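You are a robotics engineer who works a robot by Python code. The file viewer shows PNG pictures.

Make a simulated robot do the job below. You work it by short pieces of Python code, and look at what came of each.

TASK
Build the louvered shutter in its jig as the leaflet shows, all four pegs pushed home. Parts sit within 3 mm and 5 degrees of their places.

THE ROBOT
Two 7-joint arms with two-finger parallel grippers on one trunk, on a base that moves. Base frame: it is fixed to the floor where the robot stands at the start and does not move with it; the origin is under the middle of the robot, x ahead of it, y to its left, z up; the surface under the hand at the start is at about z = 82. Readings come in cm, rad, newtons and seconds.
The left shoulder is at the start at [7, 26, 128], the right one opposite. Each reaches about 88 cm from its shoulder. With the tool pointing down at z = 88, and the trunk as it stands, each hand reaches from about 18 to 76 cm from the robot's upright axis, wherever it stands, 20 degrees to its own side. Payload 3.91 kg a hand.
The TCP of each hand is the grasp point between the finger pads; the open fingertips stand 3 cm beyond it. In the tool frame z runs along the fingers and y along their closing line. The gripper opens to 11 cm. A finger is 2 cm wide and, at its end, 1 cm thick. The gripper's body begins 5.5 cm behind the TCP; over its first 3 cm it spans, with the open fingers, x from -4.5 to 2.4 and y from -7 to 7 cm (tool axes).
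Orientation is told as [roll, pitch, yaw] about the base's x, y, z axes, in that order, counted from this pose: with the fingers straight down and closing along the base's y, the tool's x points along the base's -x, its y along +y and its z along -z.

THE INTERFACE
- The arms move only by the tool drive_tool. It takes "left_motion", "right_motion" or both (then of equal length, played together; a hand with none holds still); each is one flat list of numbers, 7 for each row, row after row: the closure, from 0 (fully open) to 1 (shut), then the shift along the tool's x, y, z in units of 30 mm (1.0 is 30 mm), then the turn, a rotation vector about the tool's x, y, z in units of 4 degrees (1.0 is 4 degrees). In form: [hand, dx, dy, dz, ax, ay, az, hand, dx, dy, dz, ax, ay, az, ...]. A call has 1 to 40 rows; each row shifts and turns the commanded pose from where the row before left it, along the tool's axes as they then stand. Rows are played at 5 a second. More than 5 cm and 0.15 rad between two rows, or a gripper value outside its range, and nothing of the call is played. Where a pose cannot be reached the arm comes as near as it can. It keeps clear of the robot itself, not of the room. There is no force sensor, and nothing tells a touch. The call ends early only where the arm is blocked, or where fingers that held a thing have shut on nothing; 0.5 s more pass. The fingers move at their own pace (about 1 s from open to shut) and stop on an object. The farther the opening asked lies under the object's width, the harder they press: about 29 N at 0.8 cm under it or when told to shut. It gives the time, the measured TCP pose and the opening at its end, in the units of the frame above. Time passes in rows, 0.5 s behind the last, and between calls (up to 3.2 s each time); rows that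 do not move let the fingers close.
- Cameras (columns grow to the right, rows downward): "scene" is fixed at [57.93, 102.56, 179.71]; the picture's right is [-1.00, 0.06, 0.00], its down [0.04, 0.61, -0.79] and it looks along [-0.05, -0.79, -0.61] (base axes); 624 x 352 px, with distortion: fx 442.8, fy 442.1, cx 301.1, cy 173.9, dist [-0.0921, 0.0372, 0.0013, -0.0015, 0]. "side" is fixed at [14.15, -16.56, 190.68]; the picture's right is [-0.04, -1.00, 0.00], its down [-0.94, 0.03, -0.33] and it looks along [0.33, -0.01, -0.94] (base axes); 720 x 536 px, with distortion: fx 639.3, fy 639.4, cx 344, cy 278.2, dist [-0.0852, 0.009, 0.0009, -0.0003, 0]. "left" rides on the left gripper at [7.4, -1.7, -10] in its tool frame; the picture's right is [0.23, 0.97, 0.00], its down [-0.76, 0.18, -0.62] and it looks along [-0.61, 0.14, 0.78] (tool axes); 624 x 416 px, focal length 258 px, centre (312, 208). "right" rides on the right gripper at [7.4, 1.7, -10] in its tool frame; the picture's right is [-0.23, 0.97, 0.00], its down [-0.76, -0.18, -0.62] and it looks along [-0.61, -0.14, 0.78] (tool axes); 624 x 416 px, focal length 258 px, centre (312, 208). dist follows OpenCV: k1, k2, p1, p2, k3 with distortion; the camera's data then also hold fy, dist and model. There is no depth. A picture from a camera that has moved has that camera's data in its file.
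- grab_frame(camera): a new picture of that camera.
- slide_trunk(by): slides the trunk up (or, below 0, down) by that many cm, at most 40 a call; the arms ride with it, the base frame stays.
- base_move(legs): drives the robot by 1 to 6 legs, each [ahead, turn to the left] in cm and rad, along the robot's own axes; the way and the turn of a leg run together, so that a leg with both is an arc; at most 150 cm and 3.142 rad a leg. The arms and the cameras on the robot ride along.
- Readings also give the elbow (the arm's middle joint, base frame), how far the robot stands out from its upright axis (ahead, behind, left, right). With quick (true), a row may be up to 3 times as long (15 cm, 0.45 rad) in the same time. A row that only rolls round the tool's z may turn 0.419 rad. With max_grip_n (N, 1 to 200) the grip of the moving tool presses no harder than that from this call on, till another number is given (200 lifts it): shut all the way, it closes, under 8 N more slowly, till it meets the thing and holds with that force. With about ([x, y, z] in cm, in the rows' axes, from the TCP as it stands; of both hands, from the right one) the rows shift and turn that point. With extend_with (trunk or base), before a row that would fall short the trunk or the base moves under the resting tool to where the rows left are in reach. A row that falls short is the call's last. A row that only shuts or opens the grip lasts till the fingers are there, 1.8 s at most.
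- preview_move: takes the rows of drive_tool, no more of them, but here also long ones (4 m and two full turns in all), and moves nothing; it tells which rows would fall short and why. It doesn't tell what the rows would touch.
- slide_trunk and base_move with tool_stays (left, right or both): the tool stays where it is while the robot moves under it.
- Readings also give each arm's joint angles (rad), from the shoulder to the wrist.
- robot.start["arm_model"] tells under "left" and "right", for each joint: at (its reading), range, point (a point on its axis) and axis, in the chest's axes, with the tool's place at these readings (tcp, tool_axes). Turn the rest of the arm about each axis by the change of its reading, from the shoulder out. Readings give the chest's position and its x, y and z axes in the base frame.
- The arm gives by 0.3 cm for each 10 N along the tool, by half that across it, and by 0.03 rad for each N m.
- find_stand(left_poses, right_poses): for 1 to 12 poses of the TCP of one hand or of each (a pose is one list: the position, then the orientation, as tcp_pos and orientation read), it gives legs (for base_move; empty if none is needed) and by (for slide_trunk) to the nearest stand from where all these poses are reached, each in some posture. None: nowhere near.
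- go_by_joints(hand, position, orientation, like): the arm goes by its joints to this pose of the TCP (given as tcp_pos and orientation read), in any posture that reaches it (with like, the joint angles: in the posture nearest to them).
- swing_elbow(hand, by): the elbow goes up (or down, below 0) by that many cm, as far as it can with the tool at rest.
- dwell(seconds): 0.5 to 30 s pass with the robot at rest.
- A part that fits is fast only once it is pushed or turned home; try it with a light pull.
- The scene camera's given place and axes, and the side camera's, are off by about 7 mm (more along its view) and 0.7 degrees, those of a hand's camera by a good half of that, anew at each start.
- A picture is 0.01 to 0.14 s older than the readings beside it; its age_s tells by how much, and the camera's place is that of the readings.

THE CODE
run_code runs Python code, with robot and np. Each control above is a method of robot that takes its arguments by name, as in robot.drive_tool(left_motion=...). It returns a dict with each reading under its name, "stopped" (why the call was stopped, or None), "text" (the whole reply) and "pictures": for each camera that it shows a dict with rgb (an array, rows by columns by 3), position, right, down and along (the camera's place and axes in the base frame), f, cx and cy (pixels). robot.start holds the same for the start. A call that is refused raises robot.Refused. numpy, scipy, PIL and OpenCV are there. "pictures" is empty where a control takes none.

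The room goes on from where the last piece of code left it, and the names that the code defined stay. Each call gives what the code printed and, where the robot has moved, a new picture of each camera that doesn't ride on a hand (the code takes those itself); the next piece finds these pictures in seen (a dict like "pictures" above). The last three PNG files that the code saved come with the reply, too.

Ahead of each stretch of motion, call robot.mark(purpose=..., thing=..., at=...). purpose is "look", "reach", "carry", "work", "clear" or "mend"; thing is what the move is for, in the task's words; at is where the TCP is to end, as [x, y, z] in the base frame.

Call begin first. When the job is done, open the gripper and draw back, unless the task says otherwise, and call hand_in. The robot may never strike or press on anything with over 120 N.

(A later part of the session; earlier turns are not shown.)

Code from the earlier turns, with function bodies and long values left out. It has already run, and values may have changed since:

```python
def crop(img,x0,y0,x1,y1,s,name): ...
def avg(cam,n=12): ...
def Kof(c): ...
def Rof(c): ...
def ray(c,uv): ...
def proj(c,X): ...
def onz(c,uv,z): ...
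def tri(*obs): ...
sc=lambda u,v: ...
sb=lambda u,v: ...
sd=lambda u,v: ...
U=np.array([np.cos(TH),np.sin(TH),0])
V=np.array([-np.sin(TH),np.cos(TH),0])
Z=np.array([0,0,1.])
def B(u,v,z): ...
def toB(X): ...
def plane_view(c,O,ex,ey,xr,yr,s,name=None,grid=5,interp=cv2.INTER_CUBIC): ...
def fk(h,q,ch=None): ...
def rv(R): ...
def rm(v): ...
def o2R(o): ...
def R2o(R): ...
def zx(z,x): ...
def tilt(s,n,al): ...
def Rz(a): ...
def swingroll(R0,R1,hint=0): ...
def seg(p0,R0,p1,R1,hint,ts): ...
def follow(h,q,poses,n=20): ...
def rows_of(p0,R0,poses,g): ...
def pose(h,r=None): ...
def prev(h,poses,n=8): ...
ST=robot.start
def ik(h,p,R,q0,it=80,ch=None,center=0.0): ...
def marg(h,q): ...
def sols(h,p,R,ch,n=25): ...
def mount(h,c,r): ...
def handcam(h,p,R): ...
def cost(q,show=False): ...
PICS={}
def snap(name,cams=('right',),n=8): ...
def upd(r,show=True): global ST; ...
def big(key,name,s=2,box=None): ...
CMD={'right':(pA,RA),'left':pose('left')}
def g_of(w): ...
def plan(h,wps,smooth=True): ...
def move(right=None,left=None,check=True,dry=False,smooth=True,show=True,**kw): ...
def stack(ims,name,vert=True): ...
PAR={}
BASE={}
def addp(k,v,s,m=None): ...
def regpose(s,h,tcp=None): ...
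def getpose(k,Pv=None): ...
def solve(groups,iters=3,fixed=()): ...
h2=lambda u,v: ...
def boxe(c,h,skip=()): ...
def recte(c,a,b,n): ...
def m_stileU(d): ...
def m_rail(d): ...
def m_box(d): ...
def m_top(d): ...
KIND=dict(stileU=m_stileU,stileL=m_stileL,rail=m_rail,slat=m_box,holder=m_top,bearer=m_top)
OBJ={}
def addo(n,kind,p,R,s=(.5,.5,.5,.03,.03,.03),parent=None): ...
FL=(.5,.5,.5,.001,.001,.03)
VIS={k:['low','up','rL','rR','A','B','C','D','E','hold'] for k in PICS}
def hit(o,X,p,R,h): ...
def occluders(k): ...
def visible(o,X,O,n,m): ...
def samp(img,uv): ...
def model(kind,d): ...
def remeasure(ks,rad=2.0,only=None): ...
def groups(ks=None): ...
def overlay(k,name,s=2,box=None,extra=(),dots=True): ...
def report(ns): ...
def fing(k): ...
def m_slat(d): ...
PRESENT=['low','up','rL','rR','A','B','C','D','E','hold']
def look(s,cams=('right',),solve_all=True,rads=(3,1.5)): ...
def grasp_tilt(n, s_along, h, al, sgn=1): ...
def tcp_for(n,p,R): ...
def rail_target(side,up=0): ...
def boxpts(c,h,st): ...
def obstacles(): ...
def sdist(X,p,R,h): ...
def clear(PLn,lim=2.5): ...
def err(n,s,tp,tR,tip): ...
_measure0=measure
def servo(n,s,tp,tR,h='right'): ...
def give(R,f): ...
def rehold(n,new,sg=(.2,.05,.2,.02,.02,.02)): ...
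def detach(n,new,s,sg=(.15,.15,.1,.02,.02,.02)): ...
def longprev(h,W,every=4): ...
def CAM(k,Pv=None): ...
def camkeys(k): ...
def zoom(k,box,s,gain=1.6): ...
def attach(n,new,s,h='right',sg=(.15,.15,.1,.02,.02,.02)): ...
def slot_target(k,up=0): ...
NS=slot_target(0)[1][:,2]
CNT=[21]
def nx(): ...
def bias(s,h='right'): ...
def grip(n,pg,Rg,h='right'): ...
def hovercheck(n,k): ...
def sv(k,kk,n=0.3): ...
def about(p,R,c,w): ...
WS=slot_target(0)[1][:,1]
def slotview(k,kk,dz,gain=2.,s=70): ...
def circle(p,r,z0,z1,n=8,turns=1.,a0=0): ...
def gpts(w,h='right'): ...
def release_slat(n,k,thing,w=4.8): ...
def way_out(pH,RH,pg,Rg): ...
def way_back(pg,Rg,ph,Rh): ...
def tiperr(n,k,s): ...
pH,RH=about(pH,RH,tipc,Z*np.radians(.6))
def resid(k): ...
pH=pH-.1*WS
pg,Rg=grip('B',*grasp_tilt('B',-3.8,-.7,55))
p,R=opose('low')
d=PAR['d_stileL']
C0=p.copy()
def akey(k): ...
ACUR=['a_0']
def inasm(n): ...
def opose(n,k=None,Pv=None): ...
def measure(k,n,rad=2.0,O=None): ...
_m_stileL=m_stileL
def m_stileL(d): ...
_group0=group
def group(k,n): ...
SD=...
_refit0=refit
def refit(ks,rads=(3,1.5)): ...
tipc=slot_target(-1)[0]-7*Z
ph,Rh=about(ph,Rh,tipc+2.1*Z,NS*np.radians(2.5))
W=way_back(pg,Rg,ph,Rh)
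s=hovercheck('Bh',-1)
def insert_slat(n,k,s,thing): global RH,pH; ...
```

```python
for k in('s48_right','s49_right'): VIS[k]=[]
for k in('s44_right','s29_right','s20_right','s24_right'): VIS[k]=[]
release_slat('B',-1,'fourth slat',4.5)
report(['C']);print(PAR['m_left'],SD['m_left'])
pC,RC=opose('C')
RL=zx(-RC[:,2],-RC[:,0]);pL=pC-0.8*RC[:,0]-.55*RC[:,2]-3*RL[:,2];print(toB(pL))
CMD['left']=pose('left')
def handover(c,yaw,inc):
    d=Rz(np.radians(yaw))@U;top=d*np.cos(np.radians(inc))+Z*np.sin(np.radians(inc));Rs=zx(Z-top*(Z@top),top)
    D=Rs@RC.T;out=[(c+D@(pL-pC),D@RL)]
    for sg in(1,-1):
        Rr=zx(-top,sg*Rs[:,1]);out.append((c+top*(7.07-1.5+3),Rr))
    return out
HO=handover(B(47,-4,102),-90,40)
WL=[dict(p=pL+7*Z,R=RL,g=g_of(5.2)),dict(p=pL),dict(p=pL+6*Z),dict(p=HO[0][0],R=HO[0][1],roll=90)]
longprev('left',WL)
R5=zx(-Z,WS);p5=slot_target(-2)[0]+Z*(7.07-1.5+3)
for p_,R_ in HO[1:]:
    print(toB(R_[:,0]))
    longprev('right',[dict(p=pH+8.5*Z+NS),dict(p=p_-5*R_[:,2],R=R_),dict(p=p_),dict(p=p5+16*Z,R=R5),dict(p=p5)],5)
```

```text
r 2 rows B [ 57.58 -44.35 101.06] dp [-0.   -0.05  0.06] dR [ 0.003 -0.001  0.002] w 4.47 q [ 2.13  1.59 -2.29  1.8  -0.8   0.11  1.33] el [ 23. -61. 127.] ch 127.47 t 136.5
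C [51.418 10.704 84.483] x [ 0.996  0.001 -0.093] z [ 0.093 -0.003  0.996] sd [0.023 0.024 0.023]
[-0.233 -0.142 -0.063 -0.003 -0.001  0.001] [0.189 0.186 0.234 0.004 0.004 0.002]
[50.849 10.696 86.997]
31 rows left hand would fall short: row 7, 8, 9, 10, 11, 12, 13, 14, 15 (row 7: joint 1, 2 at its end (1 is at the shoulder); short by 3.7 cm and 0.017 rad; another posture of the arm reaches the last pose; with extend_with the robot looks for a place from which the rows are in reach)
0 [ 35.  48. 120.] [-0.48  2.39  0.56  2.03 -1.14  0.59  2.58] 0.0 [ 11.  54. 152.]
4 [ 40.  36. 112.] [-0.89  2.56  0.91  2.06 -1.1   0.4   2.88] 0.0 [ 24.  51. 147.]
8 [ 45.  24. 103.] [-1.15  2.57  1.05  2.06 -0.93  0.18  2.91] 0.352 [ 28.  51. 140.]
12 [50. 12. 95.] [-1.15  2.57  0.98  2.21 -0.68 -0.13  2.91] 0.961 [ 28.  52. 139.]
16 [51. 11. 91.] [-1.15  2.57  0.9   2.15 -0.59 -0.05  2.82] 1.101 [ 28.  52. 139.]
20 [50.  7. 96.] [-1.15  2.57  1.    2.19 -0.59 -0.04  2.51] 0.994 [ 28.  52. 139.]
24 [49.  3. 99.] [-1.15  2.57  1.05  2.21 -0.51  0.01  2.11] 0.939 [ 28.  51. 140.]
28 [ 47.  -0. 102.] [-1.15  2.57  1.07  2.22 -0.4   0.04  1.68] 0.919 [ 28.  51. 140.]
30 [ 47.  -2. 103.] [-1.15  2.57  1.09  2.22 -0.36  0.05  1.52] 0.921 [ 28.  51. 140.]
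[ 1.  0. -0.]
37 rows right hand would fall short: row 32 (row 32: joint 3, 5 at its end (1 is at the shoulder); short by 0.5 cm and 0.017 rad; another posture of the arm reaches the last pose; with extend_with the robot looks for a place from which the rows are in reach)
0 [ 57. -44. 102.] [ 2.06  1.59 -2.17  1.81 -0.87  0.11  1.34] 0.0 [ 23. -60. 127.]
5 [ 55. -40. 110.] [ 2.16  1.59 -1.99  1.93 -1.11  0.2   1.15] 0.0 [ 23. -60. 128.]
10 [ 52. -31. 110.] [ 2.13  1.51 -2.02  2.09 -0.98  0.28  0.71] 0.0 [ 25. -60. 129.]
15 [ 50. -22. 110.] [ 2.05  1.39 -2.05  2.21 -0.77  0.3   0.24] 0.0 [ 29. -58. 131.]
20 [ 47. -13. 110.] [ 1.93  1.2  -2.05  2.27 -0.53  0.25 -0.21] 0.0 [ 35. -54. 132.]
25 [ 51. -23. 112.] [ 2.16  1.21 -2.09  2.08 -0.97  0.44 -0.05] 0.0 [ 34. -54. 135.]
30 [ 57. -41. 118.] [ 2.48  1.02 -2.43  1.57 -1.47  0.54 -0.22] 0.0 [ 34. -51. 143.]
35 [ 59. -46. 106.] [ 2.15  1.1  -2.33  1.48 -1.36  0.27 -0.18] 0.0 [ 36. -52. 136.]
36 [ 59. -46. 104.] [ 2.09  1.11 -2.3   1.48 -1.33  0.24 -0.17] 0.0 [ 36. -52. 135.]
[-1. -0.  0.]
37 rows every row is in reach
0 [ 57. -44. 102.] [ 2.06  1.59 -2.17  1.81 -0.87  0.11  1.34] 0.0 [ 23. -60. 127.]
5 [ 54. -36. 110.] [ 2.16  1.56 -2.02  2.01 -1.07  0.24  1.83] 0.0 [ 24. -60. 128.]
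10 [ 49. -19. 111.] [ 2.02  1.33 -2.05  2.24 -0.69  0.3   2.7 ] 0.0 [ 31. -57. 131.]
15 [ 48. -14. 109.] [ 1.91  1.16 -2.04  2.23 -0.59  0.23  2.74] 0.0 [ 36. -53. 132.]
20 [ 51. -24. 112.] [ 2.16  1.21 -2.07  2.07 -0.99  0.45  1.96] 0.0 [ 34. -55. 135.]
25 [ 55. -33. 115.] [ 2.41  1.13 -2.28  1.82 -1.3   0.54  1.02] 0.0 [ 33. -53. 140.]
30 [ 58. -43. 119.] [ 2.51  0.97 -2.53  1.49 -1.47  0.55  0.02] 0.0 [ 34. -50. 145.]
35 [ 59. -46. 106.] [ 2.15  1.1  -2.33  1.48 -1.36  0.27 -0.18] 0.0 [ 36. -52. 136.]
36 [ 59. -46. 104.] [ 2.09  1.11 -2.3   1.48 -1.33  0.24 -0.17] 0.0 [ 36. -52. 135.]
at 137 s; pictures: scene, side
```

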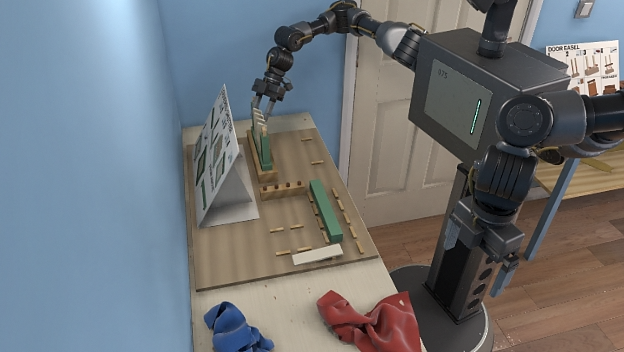

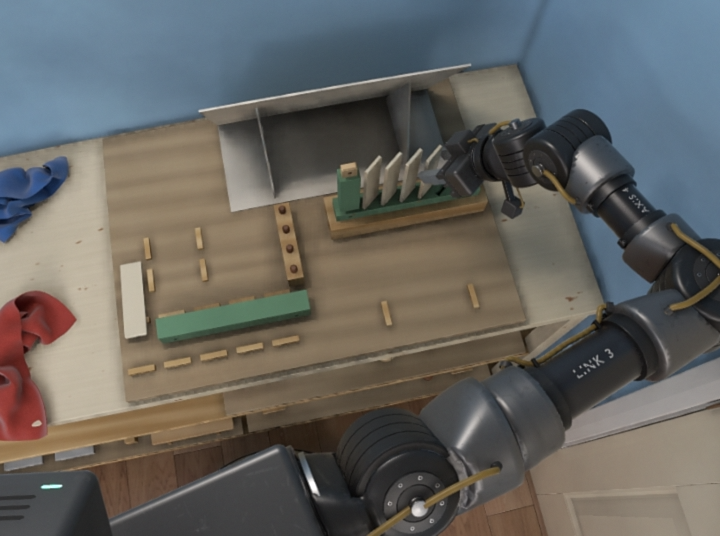

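```python
Rb=Rz(.385);ch=np.array([0,0,127.5])
def best(h,p,R,n=40):
    S=[q for q in sols(h,Rb.T@p,Rb.T@R,ch,n) if q[1]<1.57];S.sort(key=lambda q:-marg(h,q))
    for q in S[:4]: print('  ',q.round(2),'m%.2f'%marg(h,q),toB(Rb@fk(h,q,ch)[2][3]).round(0))
    return S
print('pick cam near');S1=best('left',pL,RL)
print('pick cam far');S2=best('left',pL,RL@Rz(np.pi))
for c,yaw,inc in((B(47,-4,102),-90,40),(B(47,2,102),-90,40),(B(45,2,104),-90,30)):
    print('ho',toB(c));best('left',*handover(c,yaw,inc)[0])
```

```text
pick cam near
   [ 1.6  -0.19 -2.27  1.21 -0.94  0.34  2.83] m0.17 [ 39.  25. 126.]
   [ 1.34 -0.11 -1.68  1.03 -1.43 -0.08  2.5 ] m0.03 [ 38.  28. 118.]
pick cam far
   [ 1.5  -0.15 -2.06  1.15 -1.15  0.21 -0.45] m0.25 [ 39.  27. 124.]
   [ 1.58 -0.19 -2.24  1.21 -0.97  0.32 -0.33] m0.22 [ 39.  26. 126.]
   [ 1.69 -0.27 -2.49  1.27 -0.68  0.44 -0.13] m0.07 [ 39.  23. 129.]
   [ 1.36 -0.11 -1.75  1.05 -1.39 -0.03 -0.62] m0.07 [ 38.  28. 119.]
ho [ 47.  -4. 102.]
   [ 1.52  0.14 -1.63  1.68 -0.83  0.11  1.35] m0.54 [ 38.  37. 125.]
   [ 1.47  0.14 -1.55  1.67 -0.91  0.08  1.32] m0.54 [ 38.  37. 124.]
   [ 1.65  0.12 -1.83  1.71 -0.63  0.16  1.44] m0.52 [ 38.  37. 130.]
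   [ 1.73  0.1  -1.96  1.72 -0.48  0.19  1.5 ] m0.50 [ 38.  36. 132.]
ho [ 47.   2. 102.]
   [ 1.54  0.28 -1.66  1.76 -0.81  0.16  1.3 ] m0.65 [ 36.  42. 126.]
   [ 1.53  0.28 -1.63  1.76 -0.84  0.15  1.3 ] m0.63 [ 36.  42. 126.]
   [ 1.51  0.28 -1.6   1.76 -0.86  0.15  1.29] m0.60 [ 36.  42. 125.]
   [ 1.49  0.28 -1.57  1.75 -0.9   0.14  1.27] m0.57 [ 36.  42. 124.]
ho [ 45.   2. 104.]
   [ 1.76  0.19 -1.81  1.84 -0.8   0.18  1.51] m0.59 [ 37.  39. 134.]
   [ 1.77  0.19 -1.82  1.84 -0.79  0.18  1.51] m0.59 [ 37.  39. 134.]
   [ 1.77  0.19 -1.82  1.84 -0.79  0.18  1.52] m0.59 [ 37.  39. 134.]
   [ 2.02  0.07 -2.23  1.87 -0.32  0.25  1.67] m0.34 [ 35.  35. 142.]
at 137 s; pictures: none, as the robot has not moved
```

```python
def leftgrasp():
    pC,RC=opose('C');RL=tilt(-RC[:,0],RC[:,2],-16);return pC-1.8*RC[:,0]-.75*RC[:,2]-RL@[1,0,3.],RL
pL,RL=leftgrasp();print(toB(pL));best('left',pL,RL)
pL0=B(43,22,106)
S=best('left',pL0,RL)
qL=np.array(ST['left_joint angles']);q1=S[0]
for t in np.linspace(0,1,9):
    p,R,pts,_=fk('left',qL+(q1-qL)*t,ch);print('  ',toB(Rb@p).round(0),toB(Rb@R[:,2]).round(2),toB(Rb@pts[3]).round(0))
HO=handover(B(47,-4,102),-90,40);best('left',*HO[0]);
```

```text
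[49.983 10.695 87.037]
   [ 1.46 -0.02 -1.94  1.48 -1.14 -0.26  2.85] m0.15 [ 39.  31. 122.]
   [ 0.41 -0.18 -0.59  1.59  0.04 -1.86  0.36] m0.15 [20. 22. 95.]
   [ 0.42 -0.17 -0.62  1.59  0.13 -1.86  0.31] m0.14 [20. 23. 95.]
   [ 0.43 -0.16 -0.65  1.59  0.18 -1.86  0.28] m0.14 [20. 23. 95.]
Traceback (most recent call last):
  File "code72", line 7, in <module>
    qL=np.array(ST['left_joint angles']);q1=S[0]
                                            ~^^^
IndexError: list index out of range
at 137 s; pictures: none, as the robot has not moved
```

```python
for pL0,R0L in((B(50,12,98),tilt(-U,Z,-3)),(B(49,16,102),Rz(-.2)@tilt(-U,Z,-3)),(B(46,22,106),Rz(-.1)@zx(B(.05,-.2,-1),-U))):
    q1,e=ik('left',Rb.T@pL0,Rb.T@R0L,[1.8,0,-2.2,1.6,-1.2,0,2.8],ch=ch,center=.3);print(q1,e)
    for t in np.linspace(0,1,7):
        p,R,pts,_=fk('left',qL+(q1-qL)*t,ch);print('  ',toB(Rb@p).round(0),toB(Rb@R[:,2]).round(2),toB(Rb@pts[3]).round(0))
HO=handover(B(47,-4,102),-90,40);best('left',*HO[0]);
```

```text
[ 1.752 -0.014 -1.979  1.561 -1.15   0.134  2.933] 1.0927742077986033e-06
   [ 34.  49. 121.] [-0. -0. -1.] [ 10.  54. 152.]
   [ 28.  59. 116.] [ 0.2  -0.2  -0.96] [ -2.  62. 143.]
   [ 28.  57. 104.] [ 0.31 -0.46 -0.83] [ -4.  65. 128.]
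   [36. 44. 96.] [ 0.24 -0.68 -0.69] [  5.  63. 116.]
   [43. 27. 95.] [ 0.02 -0.73 -0.68] [ 21.  56. 114.]
   [46. 15. 96.] [-0.13 -0.49 -0.86] [ 34.  46. 121.]
   [50. 12. 98.] [ 0.05 -0.   -1.  ] [ 39.  32. 133.]
[ 1.875  0.093 -2.02   1.704 -1.096  0.198  2.758] 5.576542999482989e-07
   [ 34.  49. 121.] [-0. -0. -1.] [ 10.  54. 152.]
   [ 28.  59. 117.] [ 0.2  -0.2  -0.96] [ -2.  61. 143.]
   [ 28.  56. 106.] [ 0.32 -0.46 -0.83] [ -4.  64. 129.]
   [36. 44. 99.] [ 0.26 -0.68 -0.69] [  5.  64. 118.]
   [43. 28. 99.] [ 0.04 -0.73 -0.68] [ 20.  58. 116.]
   [ 45.  17. 100.] [-0.1  -0.5  -0.86] [ 32.  49. 125.]
   [ 49.  16. 102.] [ 0.05 -0.01 -1.  ] [ 37.  35. 138.]
[ 1.91   0.407 -1.942  1.896 -1.046  0.252  2.775] 5.794720328769425e-07
   [ 34.  49. 121.] [-0. -0. -1.] [ 10.  54. 152.]
   [ 28.  58. 118.] [ 0.19 -0.16 -0.97] [ -2.  60. 145.]
   [ 27.  57. 110.] [ 0.32 -0.39 -0.86] [ -6.  64. 133.]
   [ 34.  48. 104.] [ 0.31 -0.61 -0.73] [  1.  65. 123.]
   [ 40.  35. 103.] [ 0.15 -0.71 -0.69] [ 13.  62. 120.]
   [ 43.  24. 104.] [-0.   -0.58 -0.81] [ 26.  56. 126.]
   [ 46.  22. 106.] [ 0.03 -0.2  -0.98] [ 32.  46. 138.]
   [ 1.33  0.27 -1.53  1.71 -0.67  0.15  1.18] m0.67 [ 35.  41. 119.]
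   [ 1.44  0.26 -1.72  1.72 -0.49  0.18  1.25] m0.66 [ 36.  42. 122.]
   [ 1.28  0.26 -1.45  1.7  -0.75  0.13  1.14] m0.66 [ 35.  41. 117.]
   [ 1.52  0.25 -1.86  1.73 -0.34  0.2   1.32] m0.65 [ 36.  41. 125.]
at 137 s; pictures: none, as the robot has not moved
```

```python
pR,RR=HO[1]
W=[dict(p=pH+8*Z+.5*NS-.3*WS,v=2),dict(p=pR-9*RR[:,2],R=RR,g=g_of(3.0))]
clear(move(right=W,dry=True),3)
robot.mark(purpose='reach',thing='fifth slat',at=pR.tolist())
move(right=W)
robot.mark(purpose='reach',thing='fifth slat',at=pL.tolist())
upd(robot.go_by_joints(hand='left',position=pL0.tolist(),orientation=R2o(R0L).tolist(),like=q1.tolist()));CMD['left']=(pL0,R0L)
s=nx();look(s,('left','right','side'),solve_all=False);VIS[s+'_side']=[];refit([s+'_left',s+'_right'],(4,2,1.5));resid(s+'_left');print(PAR['m_left'],SD['m_left'])
overlay(s+'_left','a.png',2.4,(0,0,624,300),fing(s+'_left'))
WL=[dict(p=pL+5*Z,R=RL,g=g_of(5.0)),dict(p=pL+2.5*Z)]
clear(move(left=WL+[dict(p=pL)],dry=True),3)
```

```text
23 rows; every row is in reach
right clear {('fing', 'rRs'): (0.42, 0), ('fing', 'As'): (1.15, 0), ('fing', 'Bs'): (0.24, 0), ('body', 'rRs'): (2.16, 0)}
r 23 rows B [ 46.93 -17.56 113.34] dp [-0.07 -0.1   0.05] dR [0.002 0.003 0.   ] w 3.0 q [ 2.03  1.33 -2.01  2.26 -0.66  0.39 -0.22] el [ 31. -57. 132.] ch 127.49 t 141.8
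r B [ 46.95 -17.57 113.34] z [-0.002  0.768 -0.641] x [ 1.     0.    -0.003] w 3.0 q [2.065, 1.321, -2.046, 2.262, -0.649, 0.396, -0.218] el [ 31. -56. 132.]
l B [ 46.15  21.89 105.81] z [ 0.03  -0.195 -0.98 ] x [-0.995  0.086 -0.048] w 10.98 q [1.911, 0.405, -1.943, 1.895, -1.045, 0.253, 2.78] el [ 32.  46. 138.]
t 146.7 stopped None [0.04, 0.03, 127.5] [0.04, -0.0, 0.385]
s50_left med res 0.11 true-cmd [ 0.132 -0.081 -0.116] [ 0.003 -0.     0.005] corr [ 0.027  0.013 -0.019]
s50_right med res 0.11 true-cmd [-0.135 -0.001  0.011] [ 0.002  0.002 -0.001] corr [-0.051  0.02   0.104]
s50_left {'up': 0.1, 'C': 0.12, 'hold': 0.09, 'jig': 0.16}
[-0.172 -0.021 -0.071 -0.003 -0.002  0.   ] [0.096 0.102 0.149 0.003 0.003 0.001]
8 rows; every row is in reach
left clear {('fing', 'C'): (0.58, 7), ('fing', 'board'): (0.37, 7), ('fing', 'bearer'): (0.68, 7), ('fing', 'up'): (2.65, 7)}
at 147 s; pictures: scene, side, a.png
```

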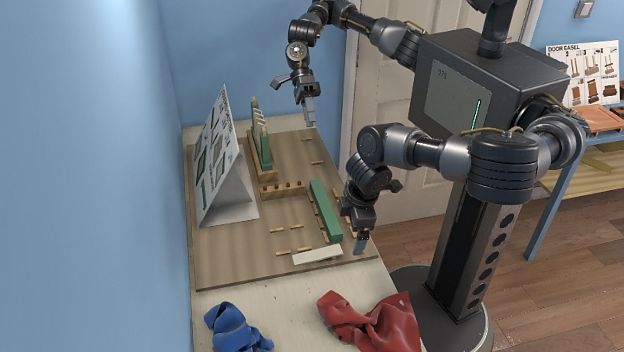

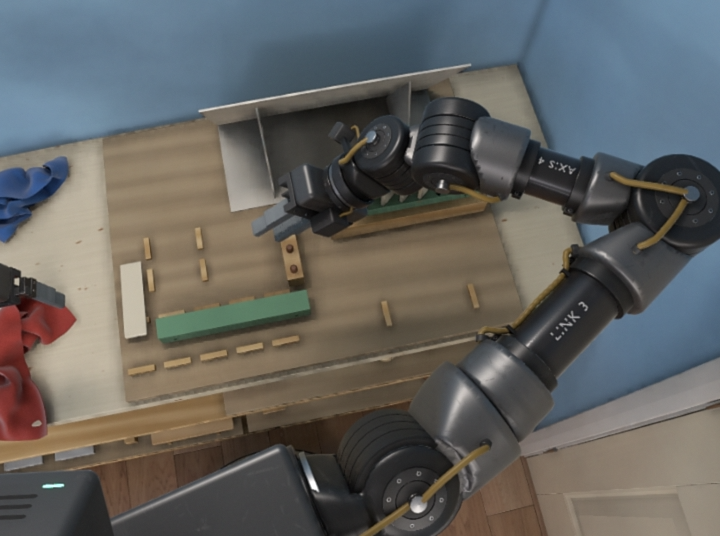

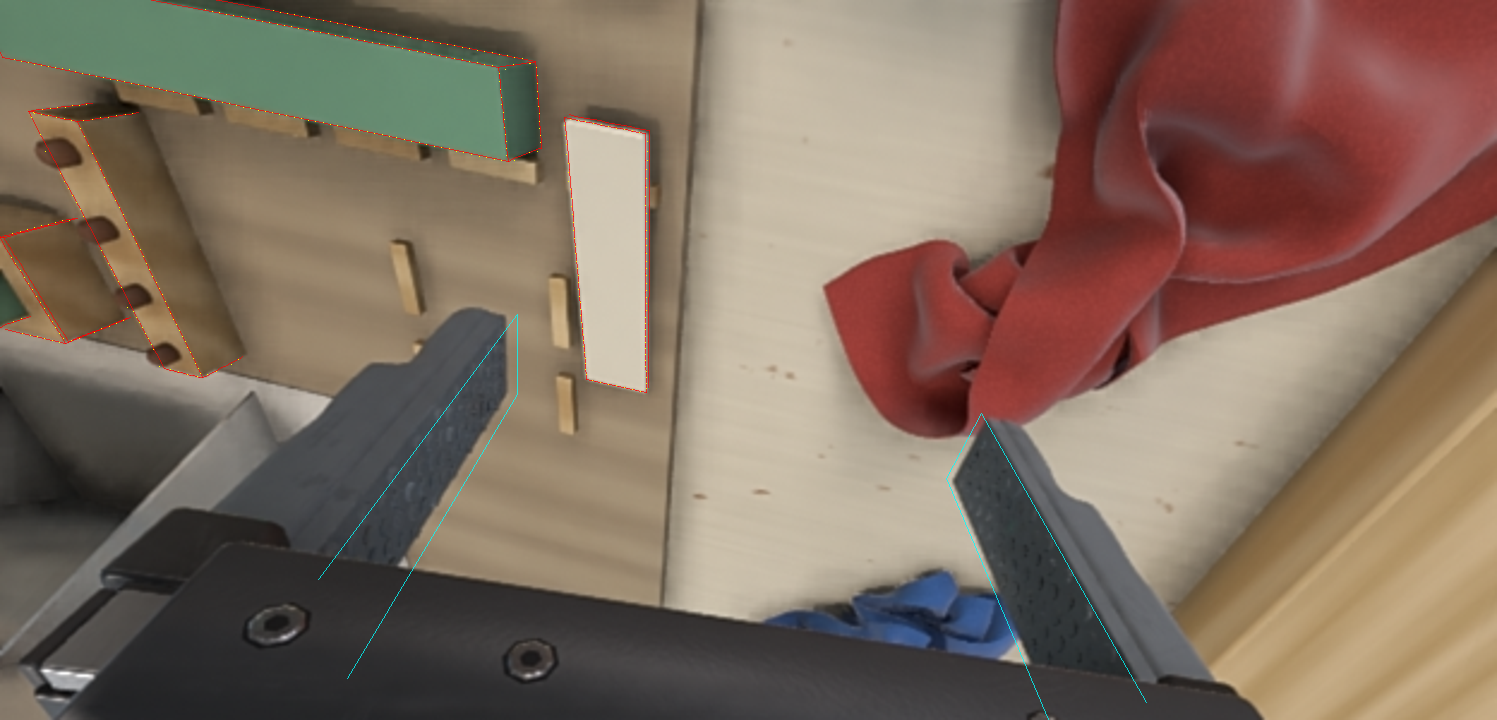

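```python
move(left=WL)
s=nx();look(s,('left','right'),rads=(4,2,1.5));resid(s+'_left');print(PAR['m_left'],SD['m_left'])
pL,RL=grip('C',*leftgrasp(),h='left')
s='s%d'%CNT[0];overlay(s+'_left','a.png',2.4,(0,0,624,300),fing(s+'_left'));report(['Ch'])
pC,RC=opose('Ch',s+'_x')
if RC[:,0]@U<0: RC=RC@Rz(np.pi)
HO=handover(B(47,-4,102),-90,40)
WL=[dict(p=pL+6*Z,v=2),dict(p=HO[0][0],R=HO[0][1],roll=90)]
PLn=move(left=WL,dry=True);clear(PLn,3)
def cloud(h,p,R,w):
    X=np.concatenate(list(gpts(w,h).values()))
    for n in PRESENT:
        if OBJ[n][1]==h:
            a,A=opose(n);X=np.r_[X,a+np.concatenate([boxpts(np.array(c),np.array(hh),.6) for c,hh in KIND[OBJ[n][0]](PAR['d_'+OBJ[n][0]])[1]])@A.T]
    return p+X@R.T
from scipy.spatial import cKDTree
T=cKDTree(cloud('right',*CMD['right'],3));print([round(float(T.query(cloud('left',p,R,3.8))[0].min()),1) for p,R in PLn['left'][0]])
```

```text
l 7 rows B [50.01 10.6  89.52] dp [ 0.03 -0.1  -0.02] dR [ 0.002  0.    -0.001] w 5.02 q [ 1.54 -0.04 -1.98  1.53 -1.13 -0.2   2.92] el [ 39.  31. 125.] ch 127.46 t 148.6
s51_left med res 0.09 true-cmd [ 0.041 -0.102 -0.062] [ 0.002 -0.001 -0.001] corr [-0.024  0.013  0.021]
s51_right med res 0.11 true-cmd [-0.124  0.007  0.045] [ 0.002  0.002 -0.002] corr [-0.042  0.002  0.087]
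s51_left {'up': 0.11, 'C': 0.08}
[-0.238  0.09  -0.004 -0.    -0.003 -0.   ] [0.06  0.058 0.076 0.002 0.003 0.001]
l 4 rows B [49.99 10.77 87.  ] dp [ 0.02 -0.05 -0.1 ] dR [-0.    -0.001 -0.   ] w 5.02 q [ 1.5  -0.03 -2.    1.49 -1.09 -0.22  2.88] el [ 39.  31. 124.] ch 127.46 t 149.6
l 1 rows B [49.95 10.78 86.96] dp [-0.02 -0.05 -0.14] dR [-0.    -0.001 -0.   ] w 3.67 q [ 1.49 -0.03 -2.    1.49 -1.09 -0.22  2.88] el [ 39.  31. 124.] ch 127.46 t 150.9
s52_left med res 0.10 true-cmd [ 0.029 -0.07  -0.082] [-0.001 -0.001  0.   ] corr [-0.009 -0.015  0.004]
[ 0.059 -0.044  0.02  -0.002 -0.    -0.001]
Ch [-0.911  0.     2.725] x [ 0.961  0.002 -0.275] z [-0.275 -0.004 -0.961] sd [0.04  0.037 0.037]
17 rows; every row is in reach
left clear {('fing', 'board'): (1.44, 0), ('fing', 'bearer'): (1.24, 0), ('fing', 'up'): (2.93, 0), ('part', 'board'): (1.13, 0), ('part', 'bearer'): (1.28, 0), ('part', 'up'): (2.27, 0)}
[19.8, 19.8, 19.7, 19.9, 19.1, 18.5, 18.0, 17.5, 16.9, 16.3, 15.7, 14.4, 12.5, 10.8, 9.4, 8.2, 7.6]
at 151 s; pictures: scene, side, a.png
```

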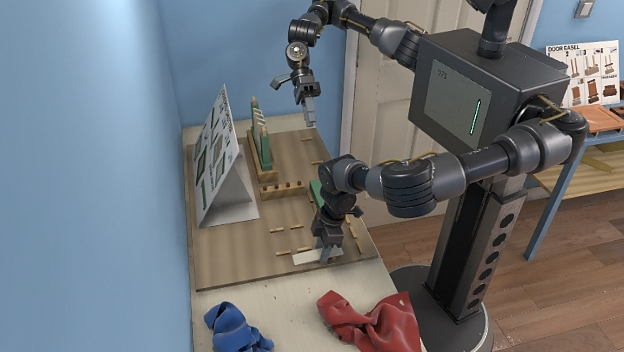

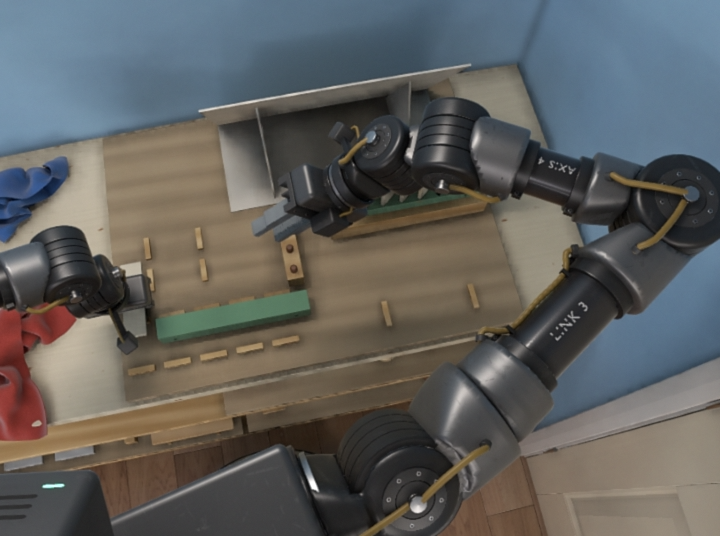

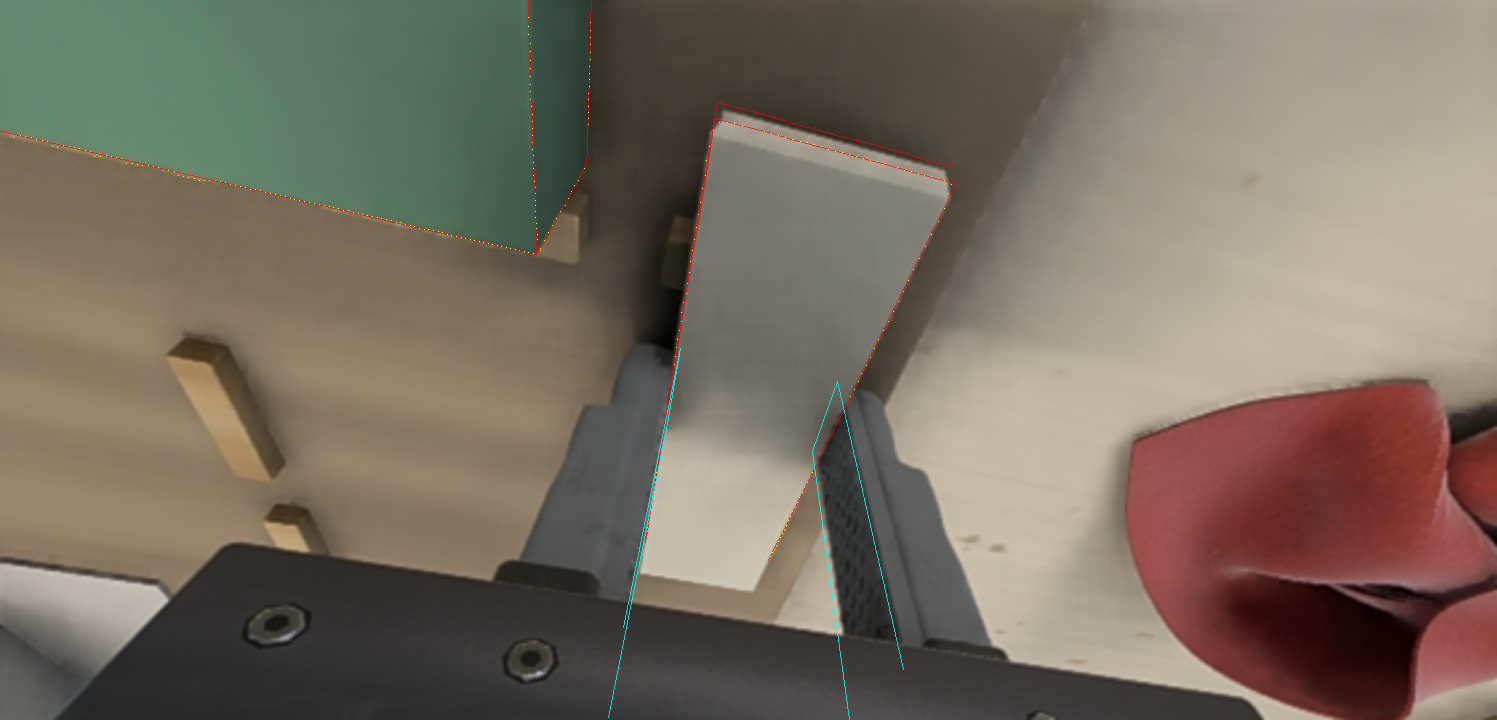

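```python
robot.mark(purpose='carry',thing='fifth slat',at=HO[0][0].tolist())
pR,RR=HO[1]
move(left=WL,right=[dict(n=12),dict(p=pR-5*RR[:,2],R=RR,n=7)])
s=nx();look(s,('left','right','side'),solve_all=False);VIS[s+'_side']=['Ch'];VIS[s+'_left']=[n for n in PRESENT if n in('Ch','up','hold','jig')];VIS[s+'_right']=['Ch','up','hold'];refit([s+'_left',s+'_right',s+'_side'],(4,2,1.5))
for c in('left','right','side'):resid(s+'_'+c)
report(['Ch']);p,R=opose('Ch',s+'_x');pt,Rt=getpose('t_'+s+'_right');print(Rt.T@(p-pt),Rt.T@R)
overlay(s+'_left','a.png',2.4,(0,0,624,300),fing(s+'_right'));overlay(s+'_right','b.png',2.4,(0,0,624,300),fing(s+'_left'));overlay(s+'_side','c.png',6,(130,180,330,310),fing(s+'_right'));
```

```text
r 20 rows B [ 46.86 -14.4  110.82] dp [-0.14 -0.01  0.1 ] dR [0.002 0.003 0.   ] w 3.0 q [ 1.96  1.24 -2.05  2.27 -0.56  0.28 -0.21] el [ 34. -55. 132.] ch 127.46 t 155.2
l 20 rows B [ 47.    -1.19 102.82] dp [-0.07 -0.03  0.01] dR [-0.003  0.001 -0.001] w 3.67 q [ 1.5   0.25 -1.82  1.73 -0.38  0.2   1.3 ] el [ 36.  41. 124.] ch 127.46 t 155.2
s53_left med res 0.15 true-cmd [ 0.038 -0.096 -0.039] [-0.004  0.001  0.002] corr [-0.077  0.039  0.03 ]
s53_right med res 0.10 true-cmd [-0.074 -0.021  0.031] [ 0.003  0.002 -0.001] corr [0.024 0.108 0.045]
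s53_side med res 0.07 
s53_left {'up': 0.17, 'hold': 0.13, 'jig': 0.14, 'Ch': 0.16}
s53_right {'Ch': 0.18, 'up': 0.1, 'hold': 0.07}
s53_side {'Ch': 0.07}
Ch [-0.953  0.022  2.76 ] x [ 0.961  0.    -0.276] z [-0.276 -0.005 -0.961] sd [0.031 0.03  0.03 ]
[ 0.217  0.079 13.536] [[-0.002 -1.    -0.003]
 [ 0.005  0.003 -1.   ]
 [ 1.    -0.002  0.005]]
at 155 s; pictures: scene, side, a.png, b.png, c.png
```

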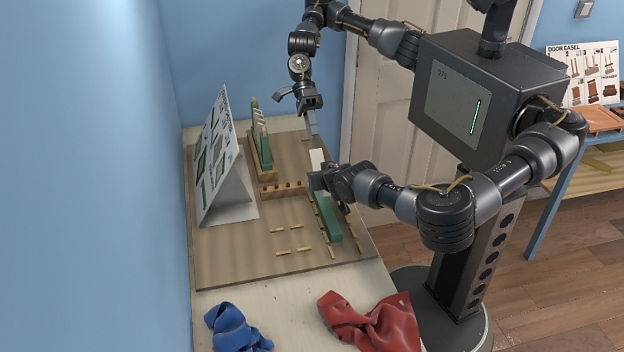

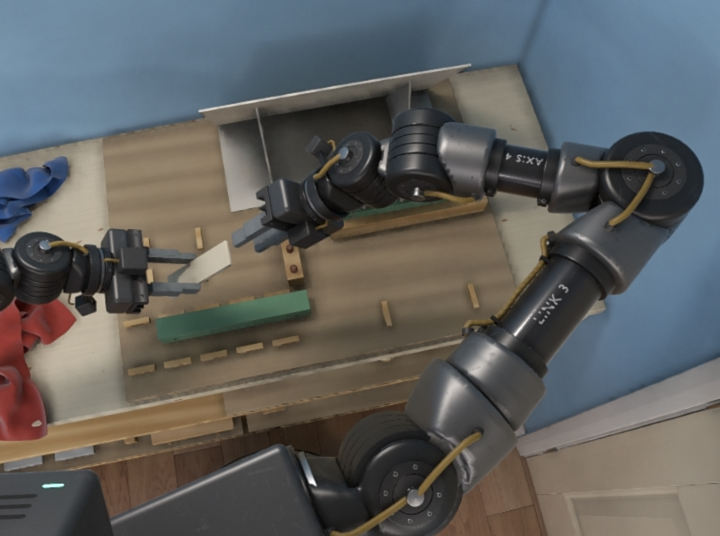

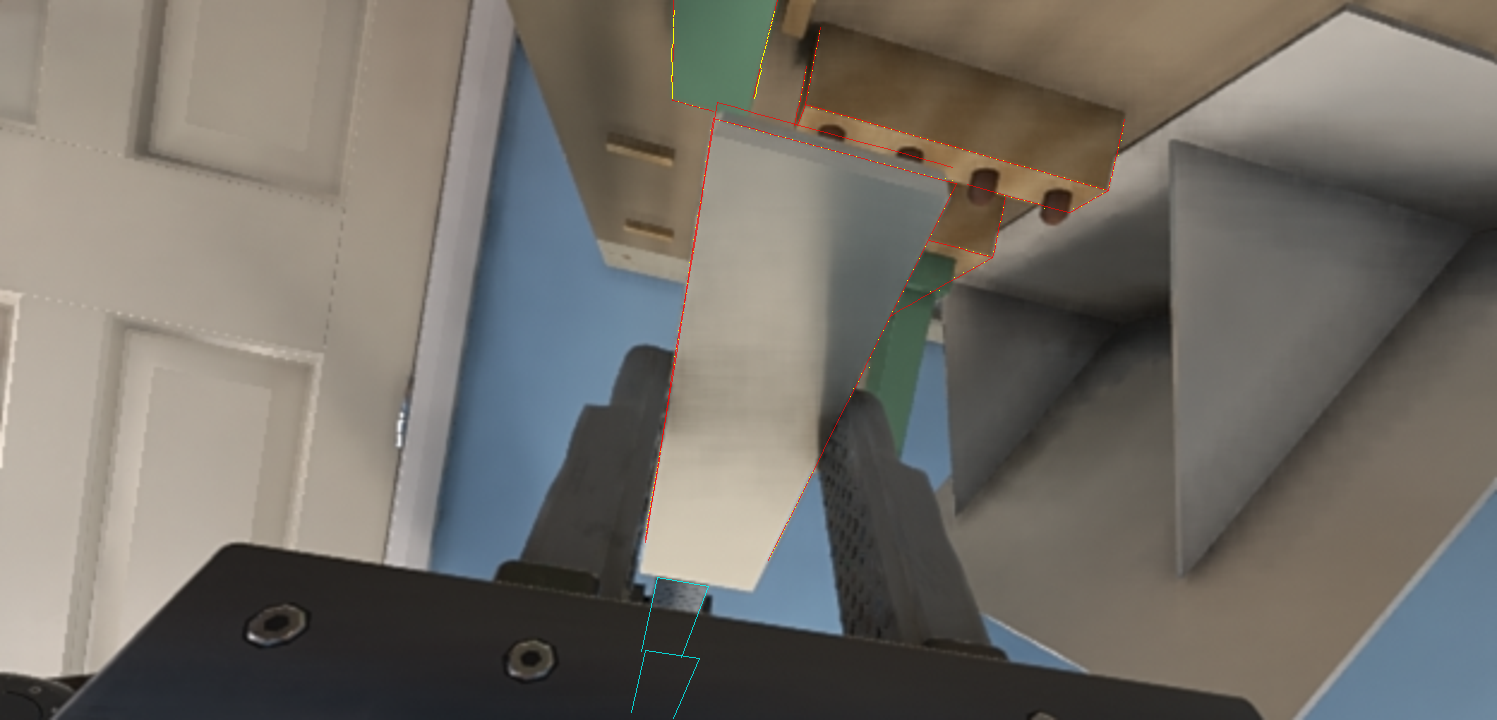

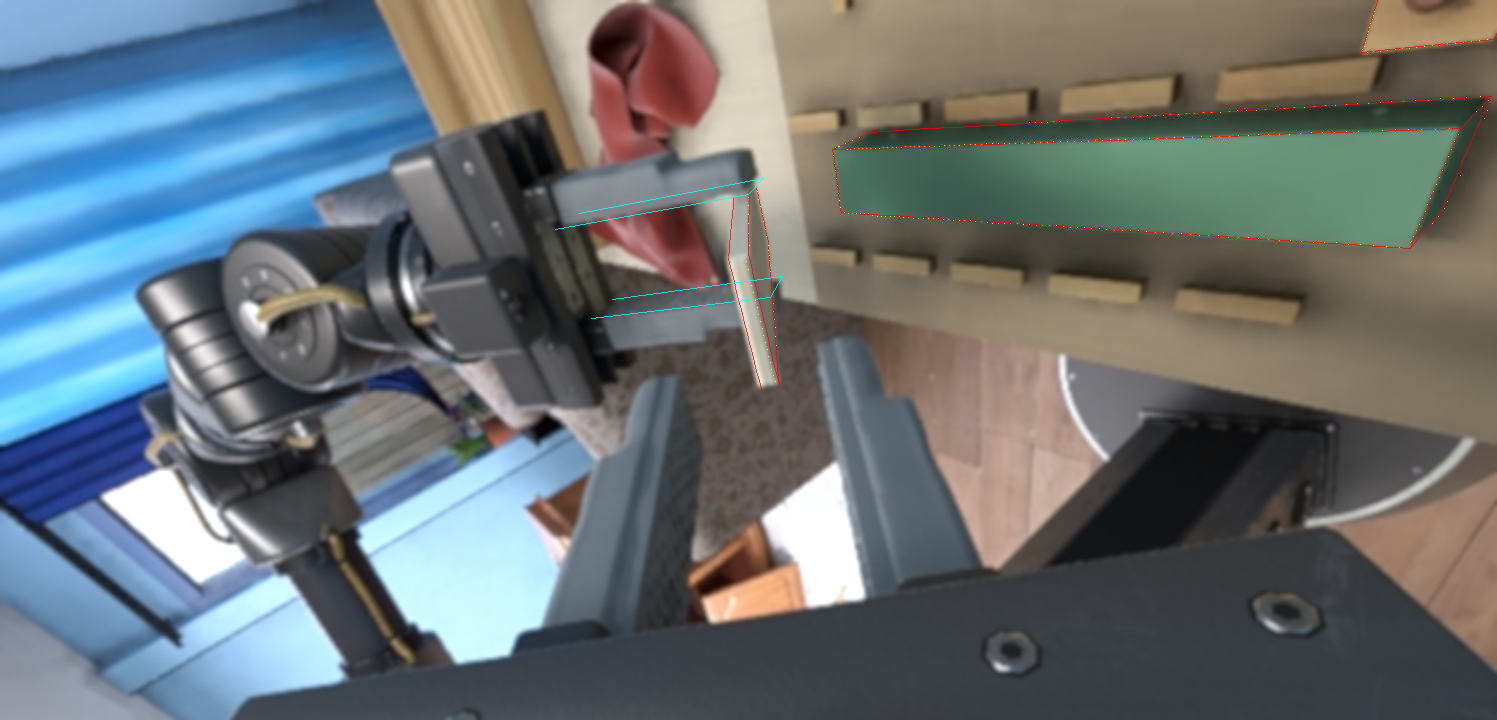

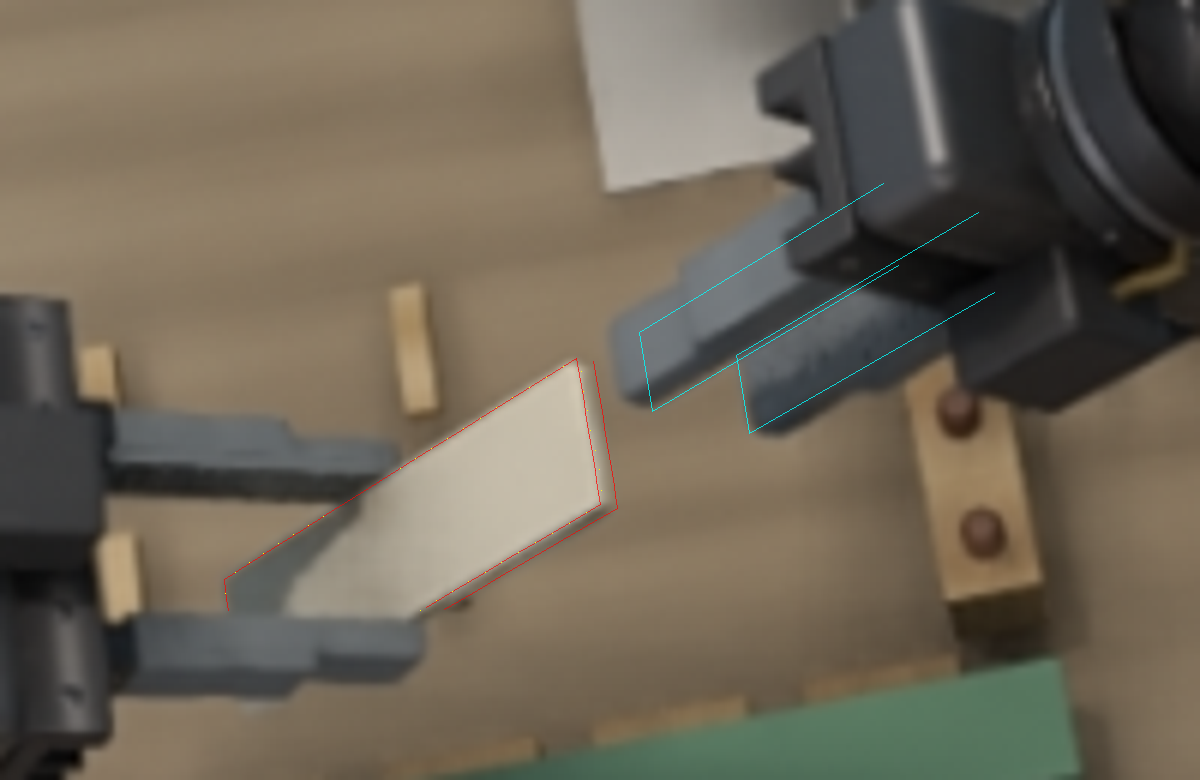

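```python
Rd=zx(R[:,0],-R[:,1]);pd=p-R[:,0]*(7.07-2.1+3)
dp,dR=bias(s,'right');pR,RR=pd-dp,dR.T@Rd
robot.mark(purpose='reach',thing='fifth slat',at=pR.tolist())
move(right=[dict(p=pR,R=RR,v=1.5,g=g_of(2.0))])
move(right=[dict(g=1.0)],check=False)
s=nx();look(s,('left','right'),solve_all=False);VIS[s+'_left']=['Ch','up','hold','jig'];VIS[s+'_right']=['Ch','up','hold'];refit([s+'_left',s+'_right'],(4,2,1.5));resid(s+'_left');resid(s+'_right')
assert .3<ST['right_gripper_width']<.8
attach('Ch','Cr',s,'right',(.05,.05,.05,.005,.005,.005));report(['Cr'])
pL1,RL1=CMD['left']
robot.mark(purpose='clear',thing='fifth slat',at=B(44,22,112).tolist())
move(left=[dict(g=g_of(6))],check=False)
s=nx();look(s,('left','right'),solve_all=False);VIS[s+'_left']=['Cr','up','hold','jig'];VIS[s+'_right']=['Cr','up','hold'];refit([s+'_left',s+'_right'],(4,2,1.5));resid(s+'_left');resid(s+'_right');report(['Cr'])
overlay(s+'_left','a.png',2.4,(0,0,624,300));overlay(s+'_right','b.png',2.4,(0,0,624,300));
# model axes so that the camera ends on the far side
p_,R_=opose('Cr')
if R_[0,1]<0: BASE['o_Cr']=(p_,R_@rm([np.pi,0,0]));addp('o_Cr',np.zeros(6),(.05,.05,.05,.005,.005,.005));remeasure([s+'_left',s+'_right'],1.5)
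ph,Rh=tcp_for('Cr',*slot_target(-2,2.1));tipc=slot_target(-2)[0]-7*Z
ph,Rh=about(ph,Rh,tipc+2.1*Z,NS*np.radians(2.5));print(toB(ph),toB(Rh[:,0]))
W=[dict(p=pR-3*RR[:,2]),dict(p=B(49,-35,109),R=Rh),dict(p=ph-6*WS+1*Z+.2*NS,v=3),dict(p=ph,v=1.2)]
clear(move(right=W+[dict(zip('pR',tcp_for('Cr',*slot_target(-2,0))))],dry=True),4)
```

```text
r 5 rows B [ 47.   -10.23 107.07] dp [-0.23 -0.09 -0.06] dR [-0.     0.006 -0.001] w 2.0 q [ 1.83  1.1  -2.06  2.25 -0.46  0.14 -0.21] el [ 38. -51. 131.] ch 127.46 t 156.6
r 1 rows B [ 47.02 -10.25 107.07] dp [-0.22 -0.1  -0.06] dR [-0.     0.004 -0.001] w 0.49 q [ 1.83  1.1  -2.06  2.25 -0.46  0.14 -0.21] el [ 38. -51. 131.] ch 127.46 t 157.4
s54_left med res 0.09 true-cmd [ 0.016 -0.084 -0.078] [-0.006  0.002  0.001] corr [-0.008  0.018  0.002]
s54_right med res 0.09 true-cmd [-0.11   0.016  0.02 ] [-0.001  0.005 -0.002] corr [0.005 0.008 0.007]
s54_left {'Ch': 0.14, 'up': 0.08, 'hold': 0.08, 'jig': 0.11}
s54_right {'Ch': 0.07, 'up': 0.09}
Cr [0.025 0.008 7.966] x [-0.    -0.002  1.   ] z [-0.004 -1.    -0.002] sd [0. 0. 0.]
l 1 rows B [ 47.15  -1.26 102.79] dp [ 0.08 -0.11 -0.02] dR [-0.007  0.002  0.   ] w 6.02 q [ 1.5   0.25 -1.82  1.72 -0.39  0.2   1.3 ] el [ 36.  41. 124.] ch 127.46 t 158.0
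s55_left med res 0.11 true-cmd [ 0.075 -0.078 -0.062] [-0.006  0.003  0.   ] corr [ 0.04  -0.029  0.058]
s55_right med res 0.08 true-cmd [-0.094 -0.     0.007] [-0.002  0.006 -0.003] corr [ 0.018  0.008 -0.001]
s55_left {'Cr': 0.09, 'up': 0.17, 'hold': 0.08, 'jig': 0.06}
s55_right {'Cr': 0.08, 'up': 0.08}
Cr [0.033 0.017 7.962] x [-0.001 -0.002  1.   ] z [-0.005 -1.    -0.002] sd [0.037 0.026 0.012]
[ 58.571 -45.865 105.39 ] [ 0.638 -0.769  0.044]
21 rows; every row is in reach
right clear {('fing', 'As'): (2.79, 17), ('fing', 'Bs'): (0.39, 20), ('part', 'low'): (-1.6, 20), ('part', 'As'): (3.65, 17), ('part', 'Bs'): (1.55, 20), ('part', 'jig'): (0.64, 20), ('part', 'rRs'): (0.57, 20), ('fing', 'rRs'): (0.7, 20), ('body', 'leaf'): (3.31, 20)}
at 158 s; pictures: scene, side, a.png, b.png
```

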